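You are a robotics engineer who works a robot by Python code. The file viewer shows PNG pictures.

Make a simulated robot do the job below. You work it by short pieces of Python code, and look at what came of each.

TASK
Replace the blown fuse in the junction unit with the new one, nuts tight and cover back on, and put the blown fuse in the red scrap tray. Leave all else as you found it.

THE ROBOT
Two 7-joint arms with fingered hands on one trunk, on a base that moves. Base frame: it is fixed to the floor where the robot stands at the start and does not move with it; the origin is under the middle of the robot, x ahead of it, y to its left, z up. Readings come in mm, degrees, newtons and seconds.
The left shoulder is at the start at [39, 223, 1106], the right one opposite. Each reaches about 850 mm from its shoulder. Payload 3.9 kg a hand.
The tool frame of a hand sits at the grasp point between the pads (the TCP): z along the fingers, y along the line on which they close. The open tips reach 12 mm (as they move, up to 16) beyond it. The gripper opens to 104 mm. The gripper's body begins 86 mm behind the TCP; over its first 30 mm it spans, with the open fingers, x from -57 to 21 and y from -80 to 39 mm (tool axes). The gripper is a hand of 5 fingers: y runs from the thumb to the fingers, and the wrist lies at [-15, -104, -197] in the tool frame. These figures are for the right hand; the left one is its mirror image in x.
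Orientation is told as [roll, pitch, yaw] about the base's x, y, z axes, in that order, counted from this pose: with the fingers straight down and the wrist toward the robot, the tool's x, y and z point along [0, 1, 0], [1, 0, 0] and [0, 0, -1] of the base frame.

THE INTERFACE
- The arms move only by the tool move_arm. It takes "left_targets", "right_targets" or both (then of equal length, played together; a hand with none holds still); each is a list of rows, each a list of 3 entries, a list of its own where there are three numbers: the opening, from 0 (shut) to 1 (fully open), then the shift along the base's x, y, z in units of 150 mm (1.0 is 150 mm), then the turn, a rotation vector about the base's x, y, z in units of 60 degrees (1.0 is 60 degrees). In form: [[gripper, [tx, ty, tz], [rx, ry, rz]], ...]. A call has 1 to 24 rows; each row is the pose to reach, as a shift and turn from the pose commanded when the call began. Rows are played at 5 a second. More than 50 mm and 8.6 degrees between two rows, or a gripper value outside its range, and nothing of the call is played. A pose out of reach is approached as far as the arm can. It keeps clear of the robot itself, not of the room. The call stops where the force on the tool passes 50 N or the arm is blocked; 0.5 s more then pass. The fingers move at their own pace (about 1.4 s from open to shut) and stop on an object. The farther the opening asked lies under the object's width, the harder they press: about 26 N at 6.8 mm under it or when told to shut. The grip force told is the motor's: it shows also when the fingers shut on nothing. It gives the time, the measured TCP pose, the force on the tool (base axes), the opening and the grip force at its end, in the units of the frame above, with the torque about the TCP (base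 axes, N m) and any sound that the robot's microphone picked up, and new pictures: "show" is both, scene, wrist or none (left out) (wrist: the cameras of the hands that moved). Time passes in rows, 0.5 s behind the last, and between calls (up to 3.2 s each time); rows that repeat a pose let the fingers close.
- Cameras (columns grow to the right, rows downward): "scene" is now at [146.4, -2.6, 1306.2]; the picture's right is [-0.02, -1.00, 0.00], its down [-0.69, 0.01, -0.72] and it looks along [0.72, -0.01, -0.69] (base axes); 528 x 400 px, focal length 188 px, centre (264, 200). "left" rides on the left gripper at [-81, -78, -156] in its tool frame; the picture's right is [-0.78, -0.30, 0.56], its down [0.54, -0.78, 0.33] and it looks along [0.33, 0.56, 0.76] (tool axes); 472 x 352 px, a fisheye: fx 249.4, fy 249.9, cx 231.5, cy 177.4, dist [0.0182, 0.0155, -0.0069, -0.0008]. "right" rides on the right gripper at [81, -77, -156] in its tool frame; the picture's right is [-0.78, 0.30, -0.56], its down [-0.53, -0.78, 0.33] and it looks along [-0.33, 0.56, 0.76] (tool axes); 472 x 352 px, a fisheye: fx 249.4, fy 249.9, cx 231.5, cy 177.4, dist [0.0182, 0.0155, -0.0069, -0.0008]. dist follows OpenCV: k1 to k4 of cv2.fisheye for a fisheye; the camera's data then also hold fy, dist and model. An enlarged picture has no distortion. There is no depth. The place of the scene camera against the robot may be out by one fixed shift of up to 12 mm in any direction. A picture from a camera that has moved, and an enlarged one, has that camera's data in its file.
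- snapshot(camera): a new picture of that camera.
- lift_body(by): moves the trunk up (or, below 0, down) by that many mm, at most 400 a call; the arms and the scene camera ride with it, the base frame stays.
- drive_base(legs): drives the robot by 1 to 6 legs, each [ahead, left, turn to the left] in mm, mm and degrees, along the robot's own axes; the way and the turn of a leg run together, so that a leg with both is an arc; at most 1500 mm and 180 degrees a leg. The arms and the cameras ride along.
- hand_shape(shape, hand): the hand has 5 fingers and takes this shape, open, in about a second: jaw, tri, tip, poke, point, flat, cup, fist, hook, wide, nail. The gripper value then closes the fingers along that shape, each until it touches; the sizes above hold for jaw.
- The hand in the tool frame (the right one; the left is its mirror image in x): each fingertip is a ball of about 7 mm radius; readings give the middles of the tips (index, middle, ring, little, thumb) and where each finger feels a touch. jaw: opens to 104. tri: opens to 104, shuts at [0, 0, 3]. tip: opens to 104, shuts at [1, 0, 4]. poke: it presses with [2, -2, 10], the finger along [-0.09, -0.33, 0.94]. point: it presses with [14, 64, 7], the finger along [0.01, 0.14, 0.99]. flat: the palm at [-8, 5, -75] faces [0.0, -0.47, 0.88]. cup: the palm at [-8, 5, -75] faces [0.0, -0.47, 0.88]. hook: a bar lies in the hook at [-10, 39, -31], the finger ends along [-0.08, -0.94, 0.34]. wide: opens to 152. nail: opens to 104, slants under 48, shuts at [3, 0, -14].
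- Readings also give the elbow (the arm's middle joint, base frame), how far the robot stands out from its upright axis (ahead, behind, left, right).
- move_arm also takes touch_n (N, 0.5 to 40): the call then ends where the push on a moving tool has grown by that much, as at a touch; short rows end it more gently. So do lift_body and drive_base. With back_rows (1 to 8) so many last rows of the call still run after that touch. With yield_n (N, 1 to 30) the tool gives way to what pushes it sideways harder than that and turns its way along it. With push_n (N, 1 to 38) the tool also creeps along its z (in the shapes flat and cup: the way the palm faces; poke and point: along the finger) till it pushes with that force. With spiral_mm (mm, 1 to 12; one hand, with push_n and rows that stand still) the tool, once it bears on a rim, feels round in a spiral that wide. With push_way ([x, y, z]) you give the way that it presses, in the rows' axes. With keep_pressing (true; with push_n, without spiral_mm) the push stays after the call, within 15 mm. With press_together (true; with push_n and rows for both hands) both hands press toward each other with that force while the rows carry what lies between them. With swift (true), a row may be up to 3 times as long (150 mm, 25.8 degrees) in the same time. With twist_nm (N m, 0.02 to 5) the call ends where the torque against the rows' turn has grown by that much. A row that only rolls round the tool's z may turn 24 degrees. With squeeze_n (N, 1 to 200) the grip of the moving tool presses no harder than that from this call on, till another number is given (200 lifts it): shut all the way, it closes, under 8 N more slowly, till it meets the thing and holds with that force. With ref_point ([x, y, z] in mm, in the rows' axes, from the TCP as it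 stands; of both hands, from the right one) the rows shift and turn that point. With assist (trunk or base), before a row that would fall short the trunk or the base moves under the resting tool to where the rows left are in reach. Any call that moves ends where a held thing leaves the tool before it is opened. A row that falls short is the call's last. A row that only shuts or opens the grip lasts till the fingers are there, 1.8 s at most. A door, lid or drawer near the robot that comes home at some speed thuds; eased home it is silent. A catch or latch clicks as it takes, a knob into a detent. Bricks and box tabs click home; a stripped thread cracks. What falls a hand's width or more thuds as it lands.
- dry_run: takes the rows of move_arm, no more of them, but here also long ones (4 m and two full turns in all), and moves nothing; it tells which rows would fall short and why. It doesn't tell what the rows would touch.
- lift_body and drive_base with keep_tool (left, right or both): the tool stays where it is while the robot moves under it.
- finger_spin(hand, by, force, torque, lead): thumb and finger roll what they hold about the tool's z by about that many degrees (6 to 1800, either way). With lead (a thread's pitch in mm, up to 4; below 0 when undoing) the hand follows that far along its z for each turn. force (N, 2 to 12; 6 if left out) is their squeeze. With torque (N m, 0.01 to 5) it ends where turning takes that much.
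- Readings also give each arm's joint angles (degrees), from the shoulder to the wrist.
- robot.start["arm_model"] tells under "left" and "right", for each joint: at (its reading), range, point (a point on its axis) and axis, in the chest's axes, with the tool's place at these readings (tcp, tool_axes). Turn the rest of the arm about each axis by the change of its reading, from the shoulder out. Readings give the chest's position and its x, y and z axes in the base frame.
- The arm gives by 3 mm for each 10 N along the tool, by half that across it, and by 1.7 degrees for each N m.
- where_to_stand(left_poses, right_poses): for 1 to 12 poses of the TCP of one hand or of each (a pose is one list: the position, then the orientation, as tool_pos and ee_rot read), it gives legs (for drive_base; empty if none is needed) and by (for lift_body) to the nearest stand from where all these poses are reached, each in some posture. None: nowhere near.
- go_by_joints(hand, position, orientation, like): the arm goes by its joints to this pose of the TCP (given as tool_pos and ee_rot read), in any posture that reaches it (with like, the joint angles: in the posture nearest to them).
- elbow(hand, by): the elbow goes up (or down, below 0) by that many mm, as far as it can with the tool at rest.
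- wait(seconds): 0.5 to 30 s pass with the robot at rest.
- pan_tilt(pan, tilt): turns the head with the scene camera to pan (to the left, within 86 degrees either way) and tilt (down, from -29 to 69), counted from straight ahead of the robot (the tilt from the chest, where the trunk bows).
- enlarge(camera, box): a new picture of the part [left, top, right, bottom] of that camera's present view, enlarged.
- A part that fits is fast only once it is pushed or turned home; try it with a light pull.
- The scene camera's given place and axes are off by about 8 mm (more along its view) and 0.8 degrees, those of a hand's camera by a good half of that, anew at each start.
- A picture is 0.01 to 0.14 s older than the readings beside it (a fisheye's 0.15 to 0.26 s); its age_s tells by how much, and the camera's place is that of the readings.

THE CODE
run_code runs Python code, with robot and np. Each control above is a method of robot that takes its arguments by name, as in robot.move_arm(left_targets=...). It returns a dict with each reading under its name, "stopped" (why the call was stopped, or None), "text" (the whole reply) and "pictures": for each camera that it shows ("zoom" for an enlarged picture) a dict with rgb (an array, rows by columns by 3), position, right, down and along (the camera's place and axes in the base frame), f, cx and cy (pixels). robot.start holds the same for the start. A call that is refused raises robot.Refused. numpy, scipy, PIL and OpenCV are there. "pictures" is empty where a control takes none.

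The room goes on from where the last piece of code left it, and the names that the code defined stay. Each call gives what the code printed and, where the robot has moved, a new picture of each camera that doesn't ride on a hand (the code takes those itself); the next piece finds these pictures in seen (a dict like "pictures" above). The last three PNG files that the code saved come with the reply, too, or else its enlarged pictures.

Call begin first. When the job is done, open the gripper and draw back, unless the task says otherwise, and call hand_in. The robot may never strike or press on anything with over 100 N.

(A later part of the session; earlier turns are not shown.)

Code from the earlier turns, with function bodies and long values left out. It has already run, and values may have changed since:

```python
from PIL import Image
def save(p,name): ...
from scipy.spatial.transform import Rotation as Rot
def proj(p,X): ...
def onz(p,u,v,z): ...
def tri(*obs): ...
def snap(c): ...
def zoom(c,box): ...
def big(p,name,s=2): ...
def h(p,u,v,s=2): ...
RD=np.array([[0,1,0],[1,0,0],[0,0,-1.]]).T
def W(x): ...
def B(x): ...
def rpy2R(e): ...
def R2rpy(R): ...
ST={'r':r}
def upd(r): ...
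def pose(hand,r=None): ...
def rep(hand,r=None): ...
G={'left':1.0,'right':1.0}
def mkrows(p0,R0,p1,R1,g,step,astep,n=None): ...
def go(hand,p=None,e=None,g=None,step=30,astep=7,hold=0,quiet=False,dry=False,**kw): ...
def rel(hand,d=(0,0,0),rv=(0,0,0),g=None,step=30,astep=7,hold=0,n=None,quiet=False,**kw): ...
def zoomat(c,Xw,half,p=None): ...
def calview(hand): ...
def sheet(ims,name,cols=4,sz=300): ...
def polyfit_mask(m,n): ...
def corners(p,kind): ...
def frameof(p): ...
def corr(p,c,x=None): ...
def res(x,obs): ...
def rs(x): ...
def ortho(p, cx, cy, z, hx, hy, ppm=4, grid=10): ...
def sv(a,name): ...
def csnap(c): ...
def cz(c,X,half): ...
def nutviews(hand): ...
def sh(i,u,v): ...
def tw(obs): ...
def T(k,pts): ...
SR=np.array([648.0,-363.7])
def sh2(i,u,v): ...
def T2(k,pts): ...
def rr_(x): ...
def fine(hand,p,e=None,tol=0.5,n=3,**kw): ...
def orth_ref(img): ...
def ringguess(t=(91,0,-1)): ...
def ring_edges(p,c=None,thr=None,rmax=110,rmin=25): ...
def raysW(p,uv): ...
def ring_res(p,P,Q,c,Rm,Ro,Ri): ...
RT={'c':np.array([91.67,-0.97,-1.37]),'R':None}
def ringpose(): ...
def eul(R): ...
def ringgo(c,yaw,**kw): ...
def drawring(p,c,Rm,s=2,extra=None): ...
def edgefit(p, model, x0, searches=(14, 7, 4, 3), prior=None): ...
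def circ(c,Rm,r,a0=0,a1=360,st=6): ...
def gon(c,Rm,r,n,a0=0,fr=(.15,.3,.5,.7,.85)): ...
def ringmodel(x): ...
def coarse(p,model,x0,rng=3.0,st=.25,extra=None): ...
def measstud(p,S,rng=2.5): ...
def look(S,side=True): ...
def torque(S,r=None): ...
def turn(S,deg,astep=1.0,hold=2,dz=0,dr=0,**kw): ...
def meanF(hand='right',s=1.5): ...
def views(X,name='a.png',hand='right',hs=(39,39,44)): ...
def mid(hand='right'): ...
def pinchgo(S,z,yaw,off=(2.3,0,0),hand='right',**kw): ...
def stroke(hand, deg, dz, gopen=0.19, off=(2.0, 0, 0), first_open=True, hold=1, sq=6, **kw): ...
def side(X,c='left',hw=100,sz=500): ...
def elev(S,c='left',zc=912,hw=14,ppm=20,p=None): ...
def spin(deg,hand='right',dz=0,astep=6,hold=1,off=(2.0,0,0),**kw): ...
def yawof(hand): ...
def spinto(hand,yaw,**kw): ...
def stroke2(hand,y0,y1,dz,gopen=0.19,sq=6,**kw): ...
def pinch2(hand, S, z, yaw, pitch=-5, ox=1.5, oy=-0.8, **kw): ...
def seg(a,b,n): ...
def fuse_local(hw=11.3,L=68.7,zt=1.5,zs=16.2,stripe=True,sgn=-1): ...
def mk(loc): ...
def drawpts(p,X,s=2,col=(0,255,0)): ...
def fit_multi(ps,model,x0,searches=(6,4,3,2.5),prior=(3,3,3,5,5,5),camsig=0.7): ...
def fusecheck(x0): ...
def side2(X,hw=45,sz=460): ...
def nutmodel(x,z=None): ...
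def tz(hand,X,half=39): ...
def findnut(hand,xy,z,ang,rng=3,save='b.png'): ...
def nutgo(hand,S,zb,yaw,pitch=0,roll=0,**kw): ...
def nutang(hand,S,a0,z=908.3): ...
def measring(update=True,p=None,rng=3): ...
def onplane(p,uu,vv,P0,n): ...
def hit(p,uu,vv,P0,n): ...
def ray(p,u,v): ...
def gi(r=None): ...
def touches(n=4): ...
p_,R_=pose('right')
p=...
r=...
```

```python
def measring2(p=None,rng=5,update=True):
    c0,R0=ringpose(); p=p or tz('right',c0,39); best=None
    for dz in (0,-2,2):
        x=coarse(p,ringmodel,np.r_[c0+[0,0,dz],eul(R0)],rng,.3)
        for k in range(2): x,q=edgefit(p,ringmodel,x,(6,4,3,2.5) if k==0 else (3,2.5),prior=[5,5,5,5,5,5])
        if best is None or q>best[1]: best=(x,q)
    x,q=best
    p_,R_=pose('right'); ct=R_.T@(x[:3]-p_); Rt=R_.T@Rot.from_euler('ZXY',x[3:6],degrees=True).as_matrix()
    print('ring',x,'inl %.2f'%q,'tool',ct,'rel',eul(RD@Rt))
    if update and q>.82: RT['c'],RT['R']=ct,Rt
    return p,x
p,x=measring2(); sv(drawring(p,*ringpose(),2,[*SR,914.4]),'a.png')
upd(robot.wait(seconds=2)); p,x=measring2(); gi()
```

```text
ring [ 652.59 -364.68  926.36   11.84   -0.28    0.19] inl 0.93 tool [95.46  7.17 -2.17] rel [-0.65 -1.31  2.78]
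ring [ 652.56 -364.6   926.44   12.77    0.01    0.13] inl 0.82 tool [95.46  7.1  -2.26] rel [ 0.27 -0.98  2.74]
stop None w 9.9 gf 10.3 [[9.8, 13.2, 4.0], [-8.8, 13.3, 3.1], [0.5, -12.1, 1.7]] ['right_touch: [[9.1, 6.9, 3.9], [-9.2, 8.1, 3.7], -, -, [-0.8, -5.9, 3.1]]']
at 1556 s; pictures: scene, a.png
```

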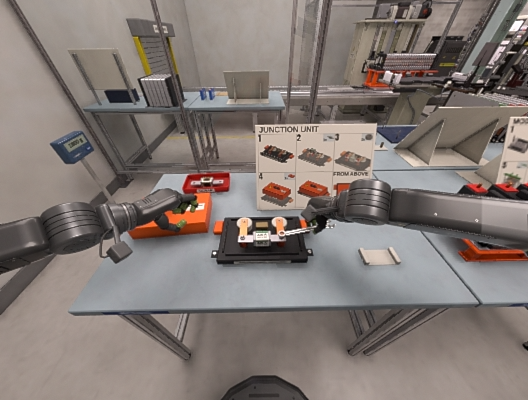

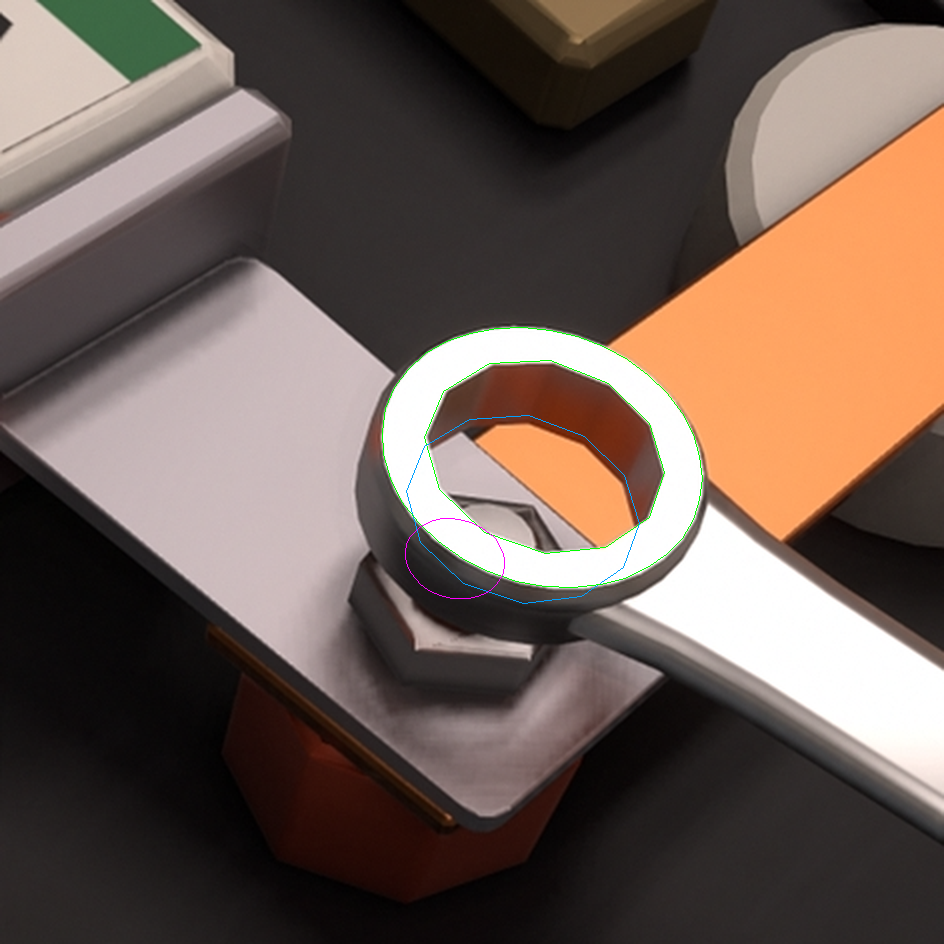

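```python
def fixyaw():
    e=eul(RD@RT['R']); e[0]=-np.degrees(np.arctan2(RT['c'][1]-0.5,RT['c'][0]))
    RT['R']=RD.T@Rot.from_euler('ZXY',e,degrees=True).as_matrix(); return e
def look2(S,side=True,rng=4):
    upd(robot.wait(seconds=0.5)); p,x=measring2(rng=rng); fixyaw(); s_=measstud(p,S); print('offset',x[:2]-s_,'ring eul',eul(ringpose()[1]))
    c,Rm=ringpose(); a0=drawring(p,c,Rm,2,[*s_,914.4])[150:800,150:800]
    zl=cz('left',c,39); zs=cz('scene',c,44)
    a=np.array(Image.fromarray(zl['rgb']).crop((118,118,354,354)).resize((650,650),Image.LANCZOS))
    u,v=proj(zs,B(c))[0].astype(int)
    b=np.array(Image.fromarray(zs['rgb']).crop((u-70,v-60,u+70,v+80)).resize((650,650),Image.LANCZOS))
    sv(np.hstack([a0,a,b]),'a.png'); return x,s_
print(fixyaw())
r=ringgo([650.7,-364.2,920],12.5,step=2,astep=1.5,hold=2); gi()
x,s_=look2([650.7,-364.2])
```

```text
[-3.96 -0.98  2.74]
right t 1556.8 p [ 670.48 -456.89  916.9 ] rpy [ 0.8 -2.8 16.4] F [ 0.11  0.5  -0.7 ] M [ 0.02  0.   -0.03] w 11.5 gf 10.0 stop None
    right_touch: [[10.4, 7.0, 4.0], [-8.8, 8.5, 4.1], -, -, [-1.1, -6.0, 2.9]]
    right joints allow a turn about the tool's z of: [320.0, -30.0]
stop None w 11.5 gf 10.0 [[9.8, 13.2, 4.0], [-9.4, 12.1, 4.8], [0.5, -12.1, 1.7]] ['right_touch: [[10.4, 7.0, 4.0], [-8.8, 8.5, 4.1], -, -, [-1.1, -6.0, 2.9]]']
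ring [ 647.97 -364.17  919.32   16.07   -1.08    1.35] inl 0.97 tool [95.26  4.93 -0.74] rel [-0.37 -1.9   4.24]
stud [ 649.13 -363.01] inl 0.87
offset [-1.16 -1.16] ring eul [13.78 -0.97  1.38]
at 1557 s; pictures: scene, a.png
```

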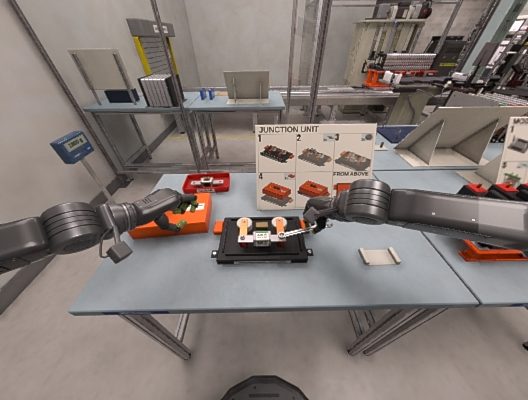

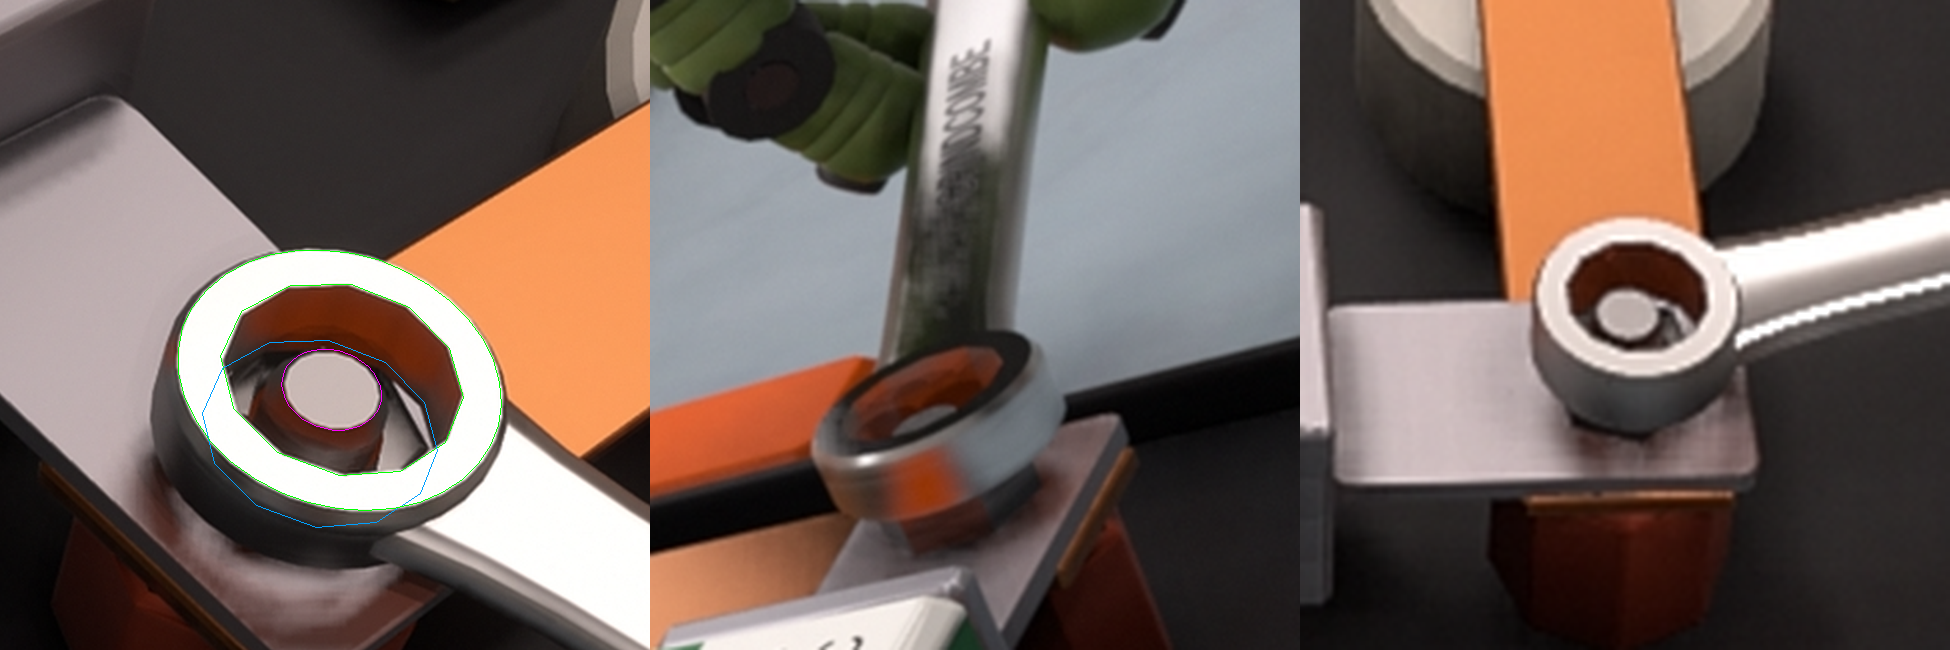

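```python
def ringrel(d=(0,0,0),dyaw=0,step=1.0,astep=1.0,hold=2,rv=None,**kw):
    p,R=pose('right'); v=R@RT['c']
    return rel('right',d,[0,0,dyaw] if rv is None else rv,step=step,astep=astep,hold=hold,ref_point=B(v).tolist(),quiet=True,**kw)
r=ringrel([1.2,1.2,0],-2); gi()
upd(robot.wait(seconds=.5)); p,x=measring2(rng=3); s_=measstud(p,s_); print('off',x[:2]-s_)
r=ringrel([0,0,-7],0); gi()
x,s_=look2(s_); print(W(ST['r']['right_mean force']))
```

```text
stop None w 11.3 gf 9.8 [[7.6, 13.0, 4.2], [-9.4, 12.1, 4.8], [0.5, -12.1, 1.7]] ['right_touch: [[8.7, 8.9, 4.1], [-8.6, 6.8, 2.4], -, -, [1.1, -7.5, 3.2]]']
ring [ 653.14 -362.46  919.35   12.47   -1.1     0.39] inl 0.97 tool [95.58  7.2  -0.86] rel [-2.27 -1.83  3.47]
stud [ 650.97 -362.95] inl 0.71
off [2.17 0.49]
stop None w 12.0 gf 9.7 [[7.6, 11.6, 4.0], [-9.4, 12.1, 4.8], [0.5, -12.1, 1.7]] ['right_touch: [[8.1, 8.0, 4.1], [-9.4, 7.1, 3.8], -, -, [-0.1, -6.8, 2.0]]']
ring [ 651.1  -362.9   919.49   13.47    3.31    1.54] inl 0.98 tool [94.86  6.6  -8.25] rel [-1.51  2.64  4.63]
stud [ 650.81 -362.66] inl 0.80
offset [ 0.3  -0.24] ring eul [11.3   3.43  1.57]
[-0.22  0.09 -0.04]
at 1561 s; pictures: scene, a.png
```

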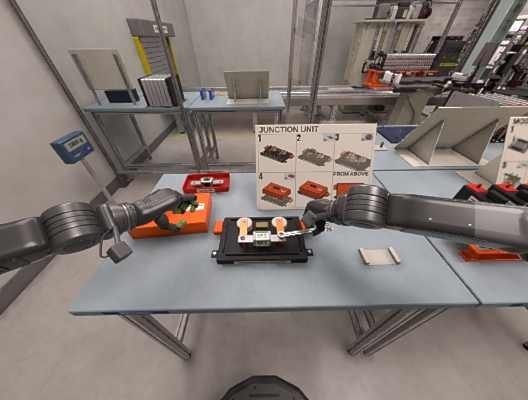

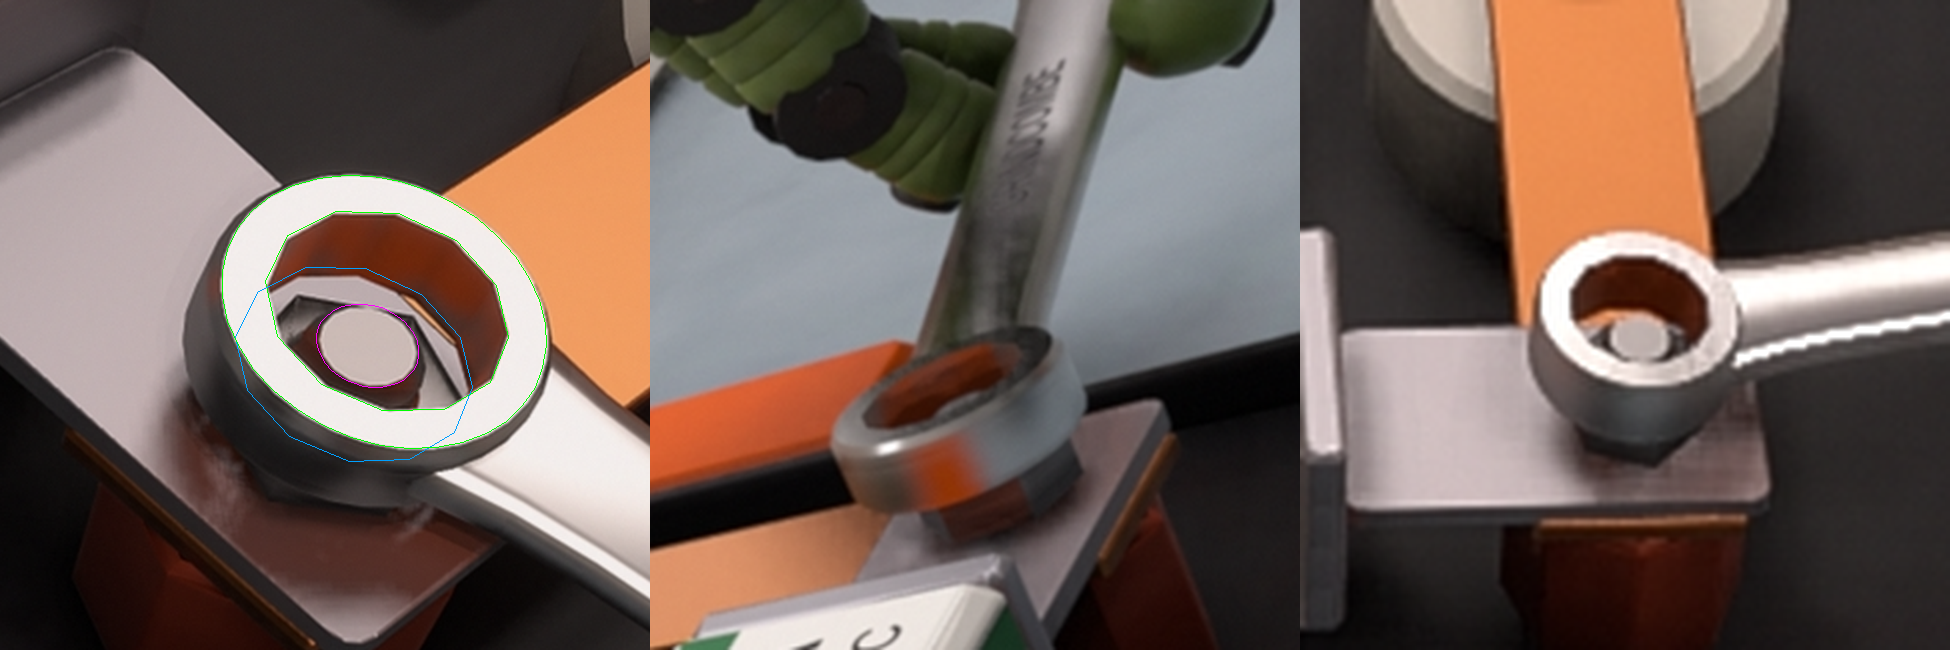

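```python
for k in range(4):
    r=ringrel([-0.9,-0.15,0],0,hold=1)
    if r['stopped']: gi(); break
    upd(robot.wait(seconds=.5)); p,x=measring2(rng=3)
    if x[2]<917.5: break
gi(); x,s_=look2(s_); print(W(ST['r']['right_mean force']))
```

```text
ring [ 651.08 -362.99  919.57   13.33    3.18    1.38] inl 0.86 tool [94.85  6.48 -8.34] rel [-1.64  2.49  4.47]
ring [ 650.38 -363.23  919.59   13.38    3.44    1.46] inl 0.95 tool [95.3   7.39 -8.6 ] rel [-1.41  2.76  4.65]
ring [ 649.28 -364.26  919.54   12.03    3.16    1.37] inl 0.89 tool [94.73  6.21 -8.14] rel [-2.84  2.3   4.64]
ring [ 647.62 -363.13  919.66   13.22    3.41    1.22] inl 0.99 tool [95.2   6.48 -7.94] rel [-1.67  2.62  4.5 ]
stop None w 12.0 gf 9.8 [[8.5, 11.9, 3.8], [-9.4, 12.1, 4.8], [0.5, -12.1, 1.7]] ['right_touch: [[7.5, 8.4, 4.0], [-8.7, 6.9, 3.0], -, -, [-0.1, -6.7, 2.4]]']
ring [ 647.46 -363.21  919.82   13.26    3.23    1.41] inl 0.97 tool [95.17  6.32 -8.11] rel [-1.63  2.44  4.69]
stud [ 650.79 -362.32] inl 0.91
offset [-3.33 -0.89] ring eul [11.39  3.34  1.43]
[ 0.12  0.17 -0.64]
at 1566 s; pictures: scene, a.png
```

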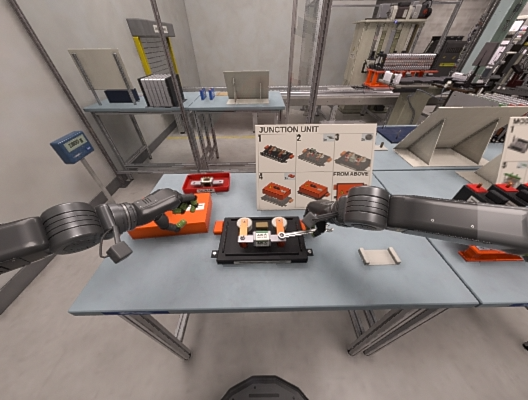

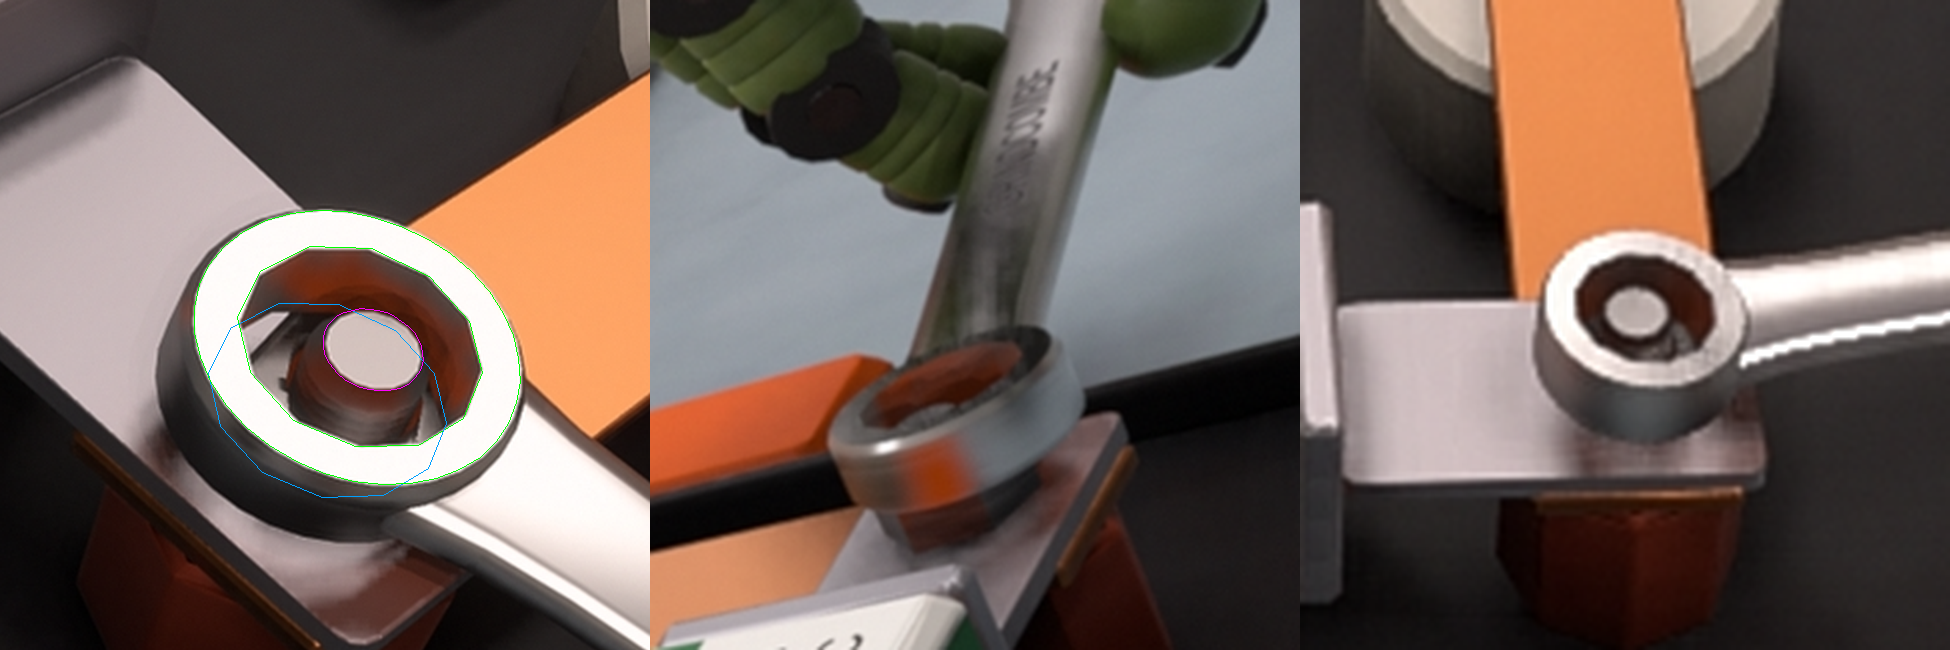

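```python
def measstud2(p,S,z,rng=3):
    m=lambda x:circ(np.r_[x[:2],z],np.eye(3),3.1,st=8)
    x=coarse(p,m,S,rng,.2); x,q=edgefit(p,m,x,(4,3,2.5)); return x,q
def off(S,zs=916.5,draw=True):
    upd(robot.wait(seconds=.5)); p,x=measring2(rng=4); c,Rm=ringpose(); s,q=measstud2(p,S,zs); b=c-8.7*Rm[:,2]
    print('  stud',s,'inl %.2f'%q,'bottom offset',b[:2]-s,'F',W(ST['r']['right_mean force']))
    if draw:
        a0=drawring(p,c,Rm,2,[*s,zs])[150:800,150:800]
        zl=cz('left',c,39); zs_=cz('scene',c,44)
        a=np.array(Image.fromarray(zl['rgb']).crop((118,118,354,354)).resize((650,650),Image.LANCZOS))
        u,v=proj(zs_,B(c))[0].astype(int)
        bb=np.array(Image.fromarray(zs_['rgb']).crop((u-70,v-60,u+70,v+80)).resize((650,650),Image.LANCZOS))
        sv(np.hstack([a0,a,bb]),'a.png')
    return x,s,b[:2]-s
def levelrv():
    n=ringpose()[1][:,2]; ax=np.cross(n,[0,0,1.]); return np.degrees(ax)
r=ringrel([2.3,0,0.3],rv=levelrv(),step=1,astep=.7); gi()
x,s,o=off([649.8,-362.8])
```

```text
stop None w 12.0 gf 10.2 [[8.5, 11.9, 3.8], [-9.4, 12.1, 4.8], [0.5, -12.1, 1.7]] ['right_touch: [[8.2, 6.7, 3.9], [-9.4, 7.1, 3.0], -, -, [-0.4, -6.7, 3.3]]']
ring [ 648.73 -364.    918.74   13.38   -0.17   -0.02] inl 0.95 tool [94.99  5.82 -7.62] rel [-1.4   2.32  4.44]
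  stud [ 648.93 -363.39] inl 0.62 bottom offset [-0.19 -0.63] F [ 0.01 -0.56 -0.54]
at 1569 s; pictures: scene, a.png
```

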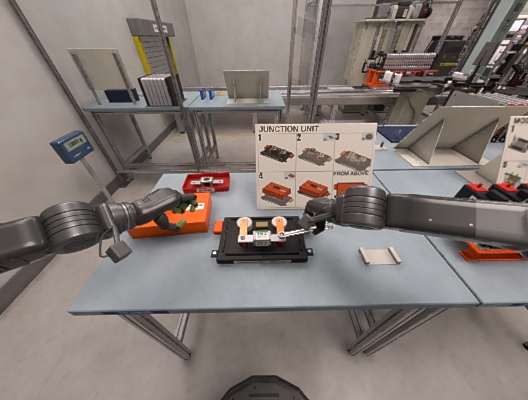

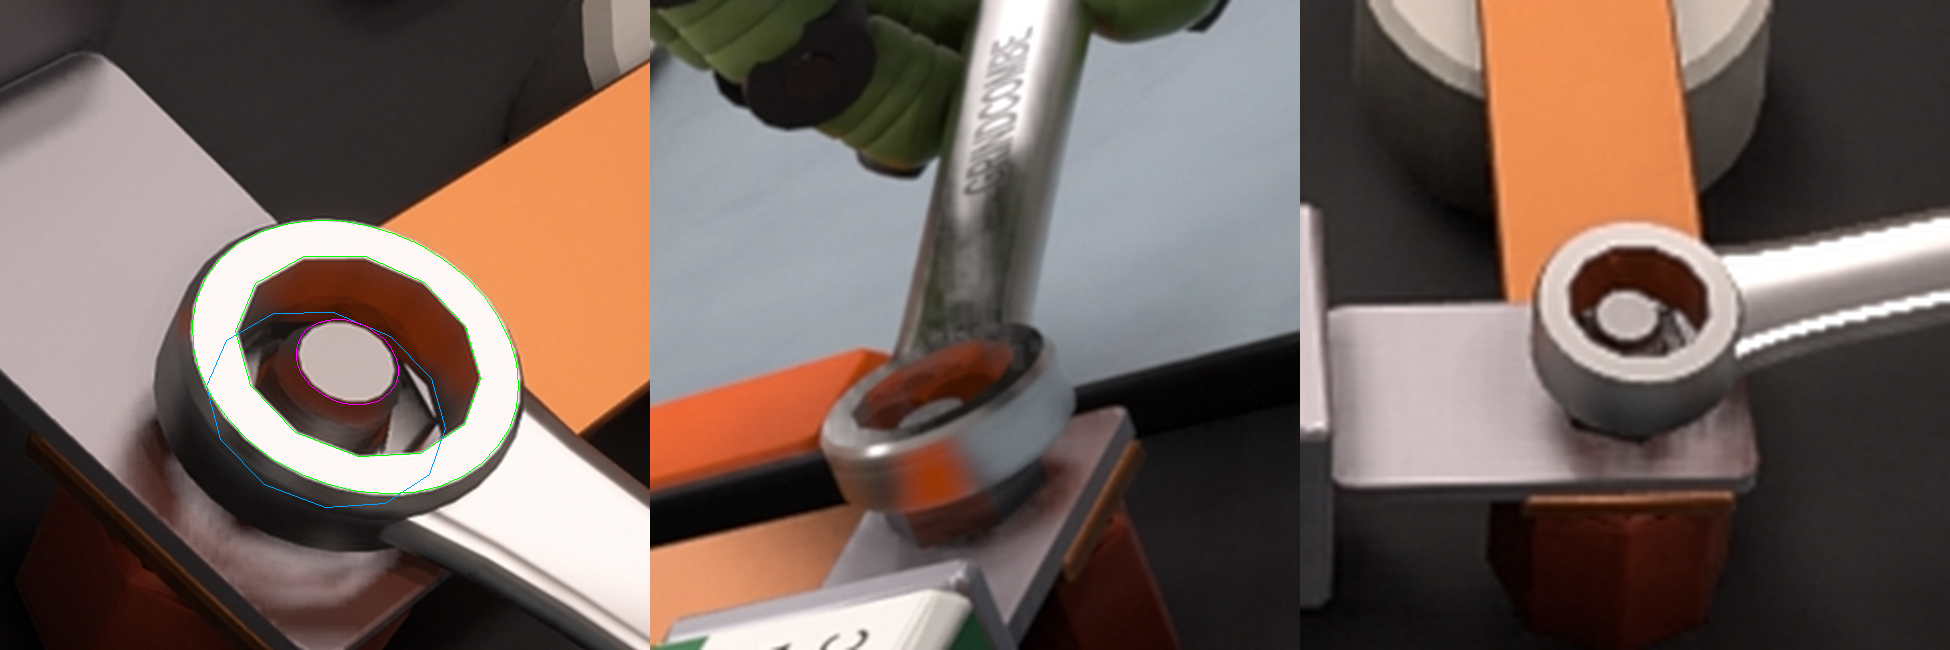

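```python
def wiggle(c=(0,0),rad=0.9,dz=-3,yw=2.0,n=20,turns=2.5):
    p,R=pose('right'); v=R@RT['c']; rows=[]
    for k in range(1,n+1):
        a=2*np.pi*turns*k/n; rr=rad*min(1,k/(n*.6)) if k<n else 0
        d=np.array([c[0]+rr*np.cos(a),c[1]+rr*np.sin(a),dz*min(1,.5*k/3) if k<=3 else dz*(.5+.5*(k-3)/(n-3))])
        y=yw*np.sin(2*np.pi*1.5*k/n)
        rows.append([G['right'],(B(d)/150).tolist(),[0,0,y/60]])
    r=upd(robot.move_arm(right_targets=rows+[rows[-1]],show='none',ref_point=B(v).tolist())); gi(); return r
r=wiggle(c=(0.2,0.6),rad=0.9,dz=-4)
x,s,o=off([649.,-363.2])
```

```text
stop None w 12.0 gf 10.0 [[8.5, 11.9, 3.8], [-9.4, 12.1, 4.8], [0.5, -12.1, 1.7]] ['right_touch: [[8.2, 6.9, 2.5], [-8.9, 7.3, 2.4], -, -, [0.3, -7.0, 2.2]]']
ring [ 650.24 -362.02  919.84   14.25    2.47   -0.4 ] inl 0.97 tool [ 94.85   6.27 -12.16] rel [-1.03  4.9   3.74]
  stud [ 650.59 -361.56] inl 0.51 bottom offset [-0.39 -0.08] F [-0.37  0.19 -0.14]
at 1573 s; pictures: scene, a.png
```

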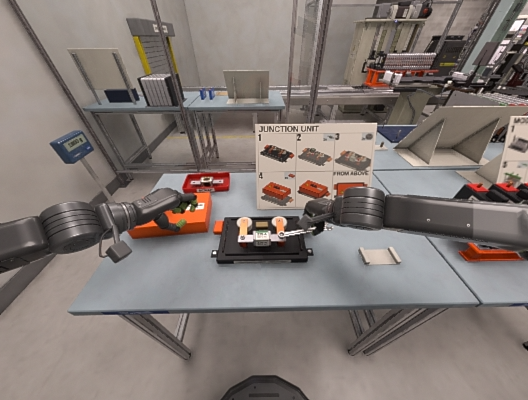

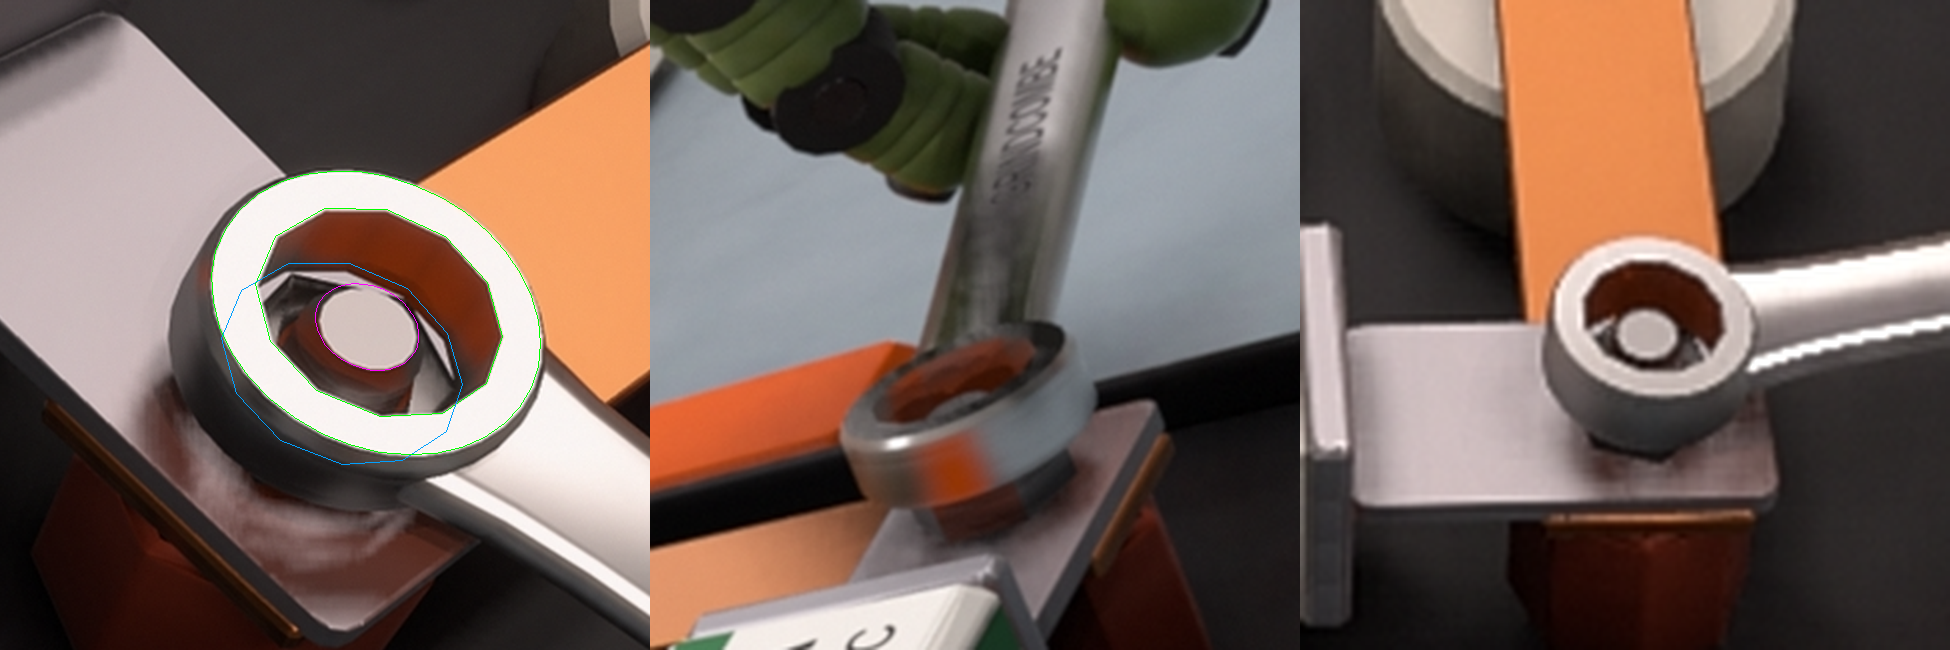

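```python
def axes():
    Rm=ringpose()[1]; f=Rm[:,1].copy(); f[2]=0; f/=np.linalg.norm(f); return f,np.array([f[1],-f[0],0])
f,sd=axes()
r=ringrel(-2.0*f+[0,0,-0.5],rv=sd*1.5+np.array([0,0,-1.5]),step=.7,astep=.7); gi()
x,s,o=off(s,draw=False); print('along',o@f[:2],'side',o@sd[:2])
for k in range(4):
    r=ringrel(0.7*f+[0,0,-0.2],0,hold=1)
    if r['stopped']: gi(); break
    x,s,o=off(s,draw=(True)); F=W(ST['r']['right_mean force']); print('along %.2f side %.2f Fr %.2f'%(o@f[:2],o@sd[:2],F@f))
    if x[2]<917.6 or F@f<-1.5: break
gi()
```

```text
stop None w 12.0 gf 10.5 [[8.5, 11.9, 3.8], [-9.4, 12.1, 4.8], [0.5, -12.1, 1.7]] ['right_touch: [[8.2, 7.1, 3.1], [-9.0, 6.9, 2.8], -, -, [0.1, -6.8, 1.6]]']
ring [ 649.33 -365.2   919.37   13.34    4.03   -1.53] inl 0.89 tool [ 94.79   5.66 -12.37] rel [-0.26  5.22  2.69]
  stud [ 649.86 -362.73] inl 0.53 bottom offset [-0.44 -1.82] F [ 0.46 -0.17 -0.61]
along -1.6555130227831978 side -0.878974643528135
ring [ 647.25 -365.59  919.5    12.78    4.03   -3.26] inl 0.89 tool [ 94.88   3.56 -12.66] rel [-0.82  5.18  0.97]
  stud [ 649.72 -362.7 ] inl 0.60 bottom offset [-2.12 -2.19] F [ 0.24 -0.15 -0.34]
along -1.60 side -2.59 Fr -0.21
ring [ 646.73 -363.3   919.51   14.07    4.67   -3.69] inl 0.96 tool [ 94.81   3.47 -13.38] rel [0.32 5.91 0.52]
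  stud [ 649.47 -361.87] inl 0.51 bottom offset [-2.37 -0.61] F [ 0.12 -0.05 -0.35]
along -0.01 side -2.44 Fr -0.08
ring [ 646.74 -363.43  919.58   14.28    4.6    -3.68] inl 0.94 tool [ 94.83   3.42 -13.35] rel [0.54 5.85 0.52]
  stud [ 649.45 -361.99] inl 0.53 bottom offset [-2.34 -0.63] F [-0.14 -0.31 -0.55]
along -0.03 side -2.42 Fr -0.27
ring [ 648.37 -365.23  920.2    13.03    4.77   -2.8 ] inl 0.97 tool [ 94.15   4.85 -13.45] rel [-0.72  5.93  1.43]
  stud [ 651.19 -364.05] inl 0.58 bottom offset [-2.57 -0.37] F [ 0.08 -0.1  -0.61]
along 0.27 side -2.58 Fr -0.12
stop None w 9.4 gf 9.6 [[9.7, 12.4, 3.7], [-9.4, 12.1, 4.8], [-0.2, -13.2, 3.5]] ['right_touch: [[9.3, 7.3, 3.3], [-9.6, 7.3, 2.9], -, -, [-0.8, -7.0, 2.8]]']
at 1579 s; pictures: scene, a.png
```

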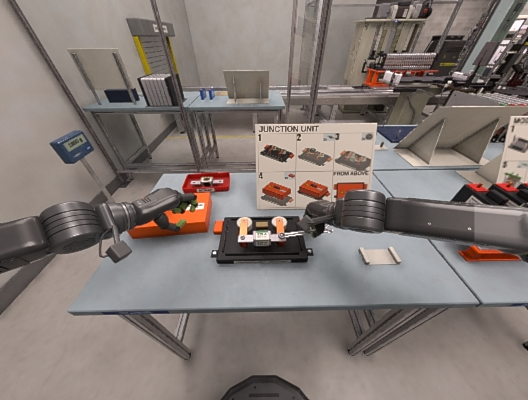

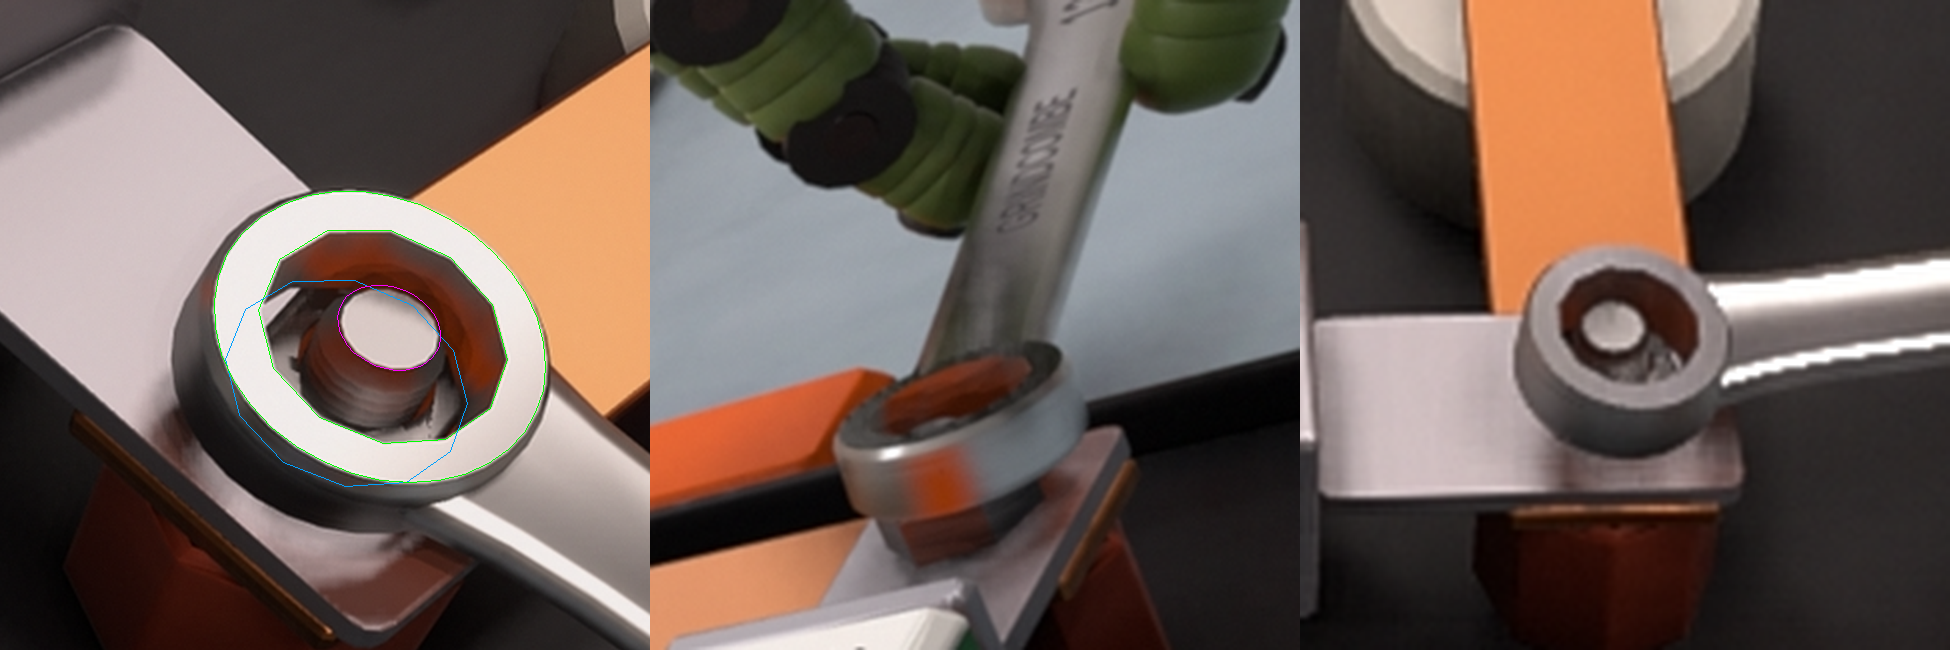

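```python
r=rel('right',hold=3,squeeze_n=16,quiet=True); gi()
f,sd=axes()
r=ringrel(-1.8*f+1.5*sd+[0,0,0.3],rv=sd*3.5+f*2.5,step=.7,astep=.8); gi()
for k in range(4):
    x,s,o=off(s,draw=True); F=W(ST['r']['right_mean force']); a_,b_=o@f[:2],o@sd[:2]; print('along %.2f side %.2f Fr %.2f'%(a_,b_,F@f))
    if abs(b_)<0.35 and -2.2<a_<-0.9: break
    r=ringrel(-b_*sd+(-1.5-a_)*f*.8+[0,0,-0.3],0,hold=1)
    if r['stopped']: break
gi()
```

```text
stop None w 9.7 gf 16.0 [[9.7, 12.4, 3.7], [-8.2, 11.4, 4.1], [0.2, -11.6, 2.8]] ['right_touch: [[9.6, 6.7, 2.9], [-8.1, 8.4, 4.1], -, -, [-0.1, -7.2, 3.5]]']
stop None w 9.6 gf 16.8 [[9.7, 12.4, 3.7], [-8.2, 11.4, 4.1], [0.2, -11.6, 2.8]] ['right_touch: [[8.6, 6.3, 2.5], [-8.5, 8.2, 4.6], -, -, [0.1, -7.7, 1.8]]']
ring [ 649.32 -365.68  920.3    13.92    8.36    0.15] inl 0.98 tool [ 94.39   3.52 -13.85] rel [0.53 5.98 2.2 ]
  stud [ 650.62 -363.79] inl 0.60 bottom offset [-1.63 -0.68] F [-0.24  0.37 -0.15]
along -0.29 side -1.74 Fr 0.42
ring [ 649.72 -365.62  920.7    14.29    8.21   -0.37] inl 0.95 tool [ 94.76   3.86 -13.32] rel [0.89 5.84 1.69]
  stud [ 650.13 -363.2 ] inl 0.73 bottom offset [-0.66 -1.2 ] F [ 0.06  0.17 -1.05]
along -1.02 side -0.91 Fr 0.16
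ring [ 652.17 -365.43  919.07   13.75    8.3    -0.33] inl 0.97 tool [ 94.62   3.68 -13.3 ] rel [0.36 5.92 1.7 ]
  stud [ 651.61 -362.62] inl 0.62 bottom offset [ 0.3  -1.57] F [-0.27 -0.18 -0.77]
along -1.60 side -0.06 Fr -0.11
stop None w 8.8 gf 15.6 [[9.7, 12.4, 3.7], [-8.2, 11.4, 4.1], [0.2, -11.6, 2.8]] ['right_touch: [[9.3, 7.8, 3.5], [-7.6, 7.6, 4.4], -, -, [0.3, -6.7, 3.4]]']
at 1585 s; pictures: scene, a.png
```

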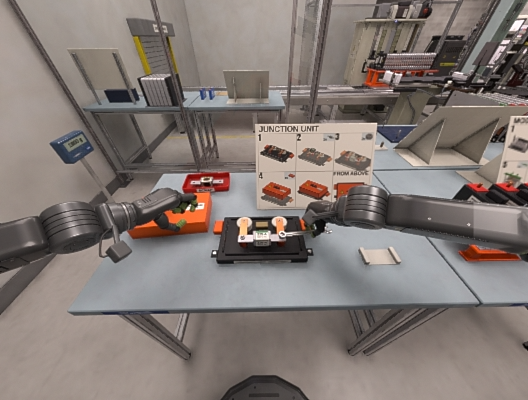

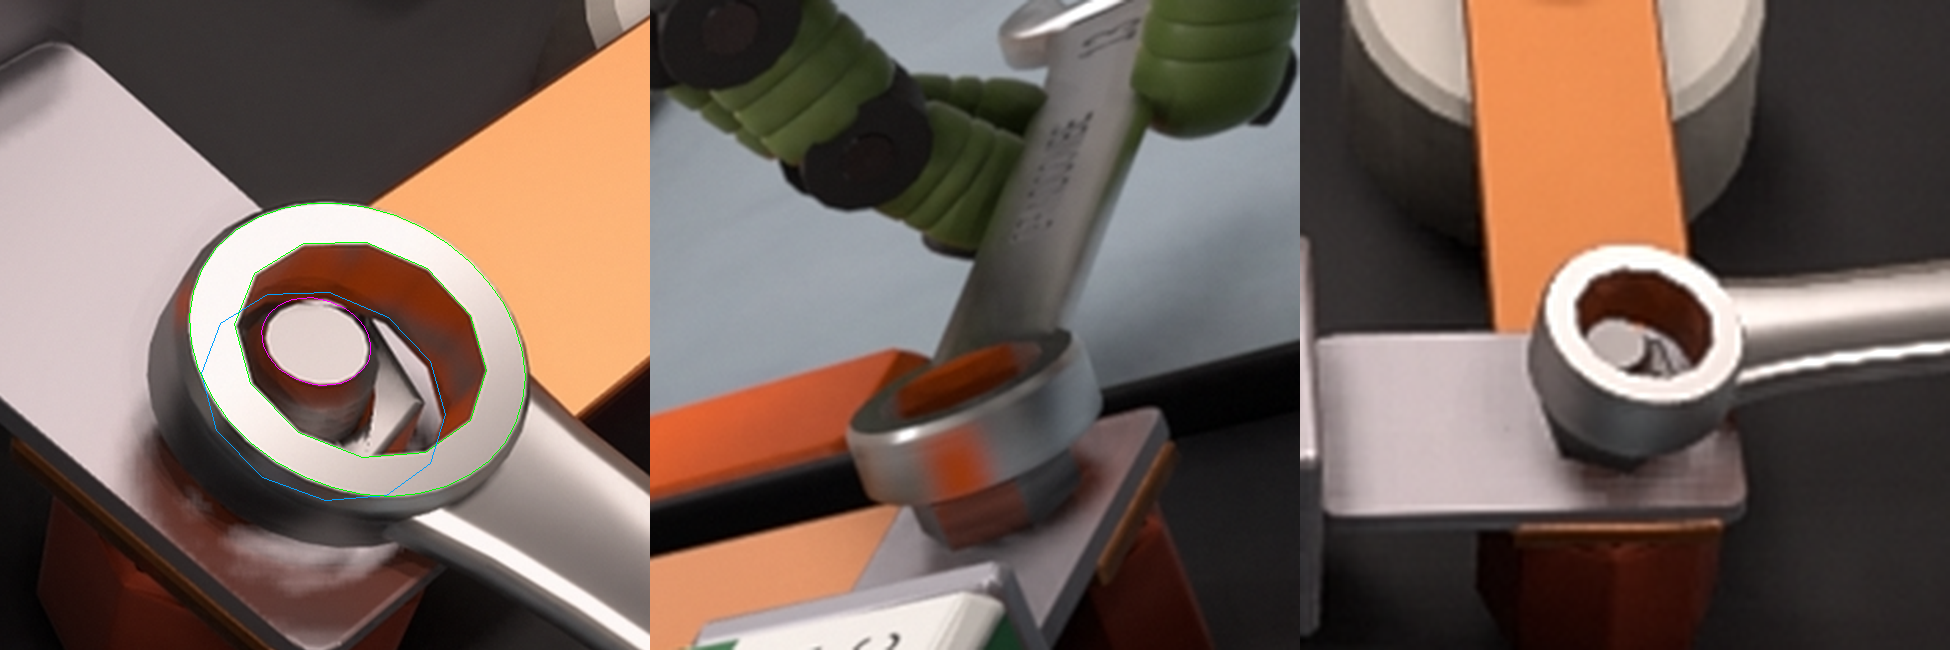

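```python
r=ringrel([0,0,-2.2],-0.7,hold=1)
for k in range(5):
    x,s,o=off(s,draw=True); F=W(ST['r']['right_mean force']); a_,b_=o@f[:2],o@sd[:2]; print('along %.2f side %.2f Fr %.2f'%(a_,b_,F@f))
    if F@f<-1.0 or x[2]<917.5 or a_>0.6: break
    r=ringrel(-b_*sd*.6+0.7*f+[0,0,-0.3],0,hold=1)
    if r['stopped']: break
gi()
```

```text
ring [ 651.29 -365.17  919.55   12.14    9.49    0.57] inl 0.97 tool [ 94.2    4.3  -16.04] rel [-0.49  7.18  2.57]
  stud [ 648.49 -362.83] inl 0.58 bottom offset [ 2.41 -0.96] F [-0.18  0.21 -0.24]
along -1.47 side 2.13 Fr 0.25
ring [ 651.76 -364.46  920.74   11.17   10.28    0.68] inl 0.94 tool [ 94.34   6.56 -16.45] rel [-1.48  7.94  2.65]
  stud [ 649.22 -362.97] inl 0.56 bottom offset [2.13 0.02] F [-0.12 -0.2  -0.33]
along -0.46 side 2.08 Fr -0.16
ring [ 652.78 -364.24  919.9    10.17   10.35    0.4 ] inl 0.97 tool [ 93.99   7.61 -16.79] rel [-2.48  7.97  2.33]
  stud [ 649.77 -363.15] inl 0.62 bottom offset [2.68 0.44] F [ 0.23  0.08 -0.46]
along -0.17 side 2.71 Fr 0.03
ring [ 650.8  -364.05  919.61   10.29   10.1    -1.12] inl 0.94 tool [ 93.91   6.67 -17.55] rel [-2.34  7.73  0.71]
  stud [ 649.25 -363.23] inl 0.64 bottom offset [1.44 0.71] F [ 0.11  0.07 -0.54]
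along 0.36 side 1.57 Fr 0.05
ring [ 649.01 -363.89  919.25   10.87   10.39   -1.19] inl 0.95 tool [ 94.     6.27 -17.58] rel [-1.78  8.03  0.77]
  stud [ 648.68 -363.74] inl 0.62 bottom offset [0.21 1.42] F [ 0.29  0.12 -0.84]
along 1.34 side 0.53 Fr 0.06
stop None w 9.6 gf 16.4 [[10.1, 12.2, 3.9], [-9.4, 12.3, 4.9], [1.5, -10.7, 3.3]] ['right_touch: [[10.6, 7.9, 1.3], [-8.9, 6.6, 4.3], -, -, [0.2, -7.1, 2.5]]']
at 1592 s; pictures: scene, a.png
```

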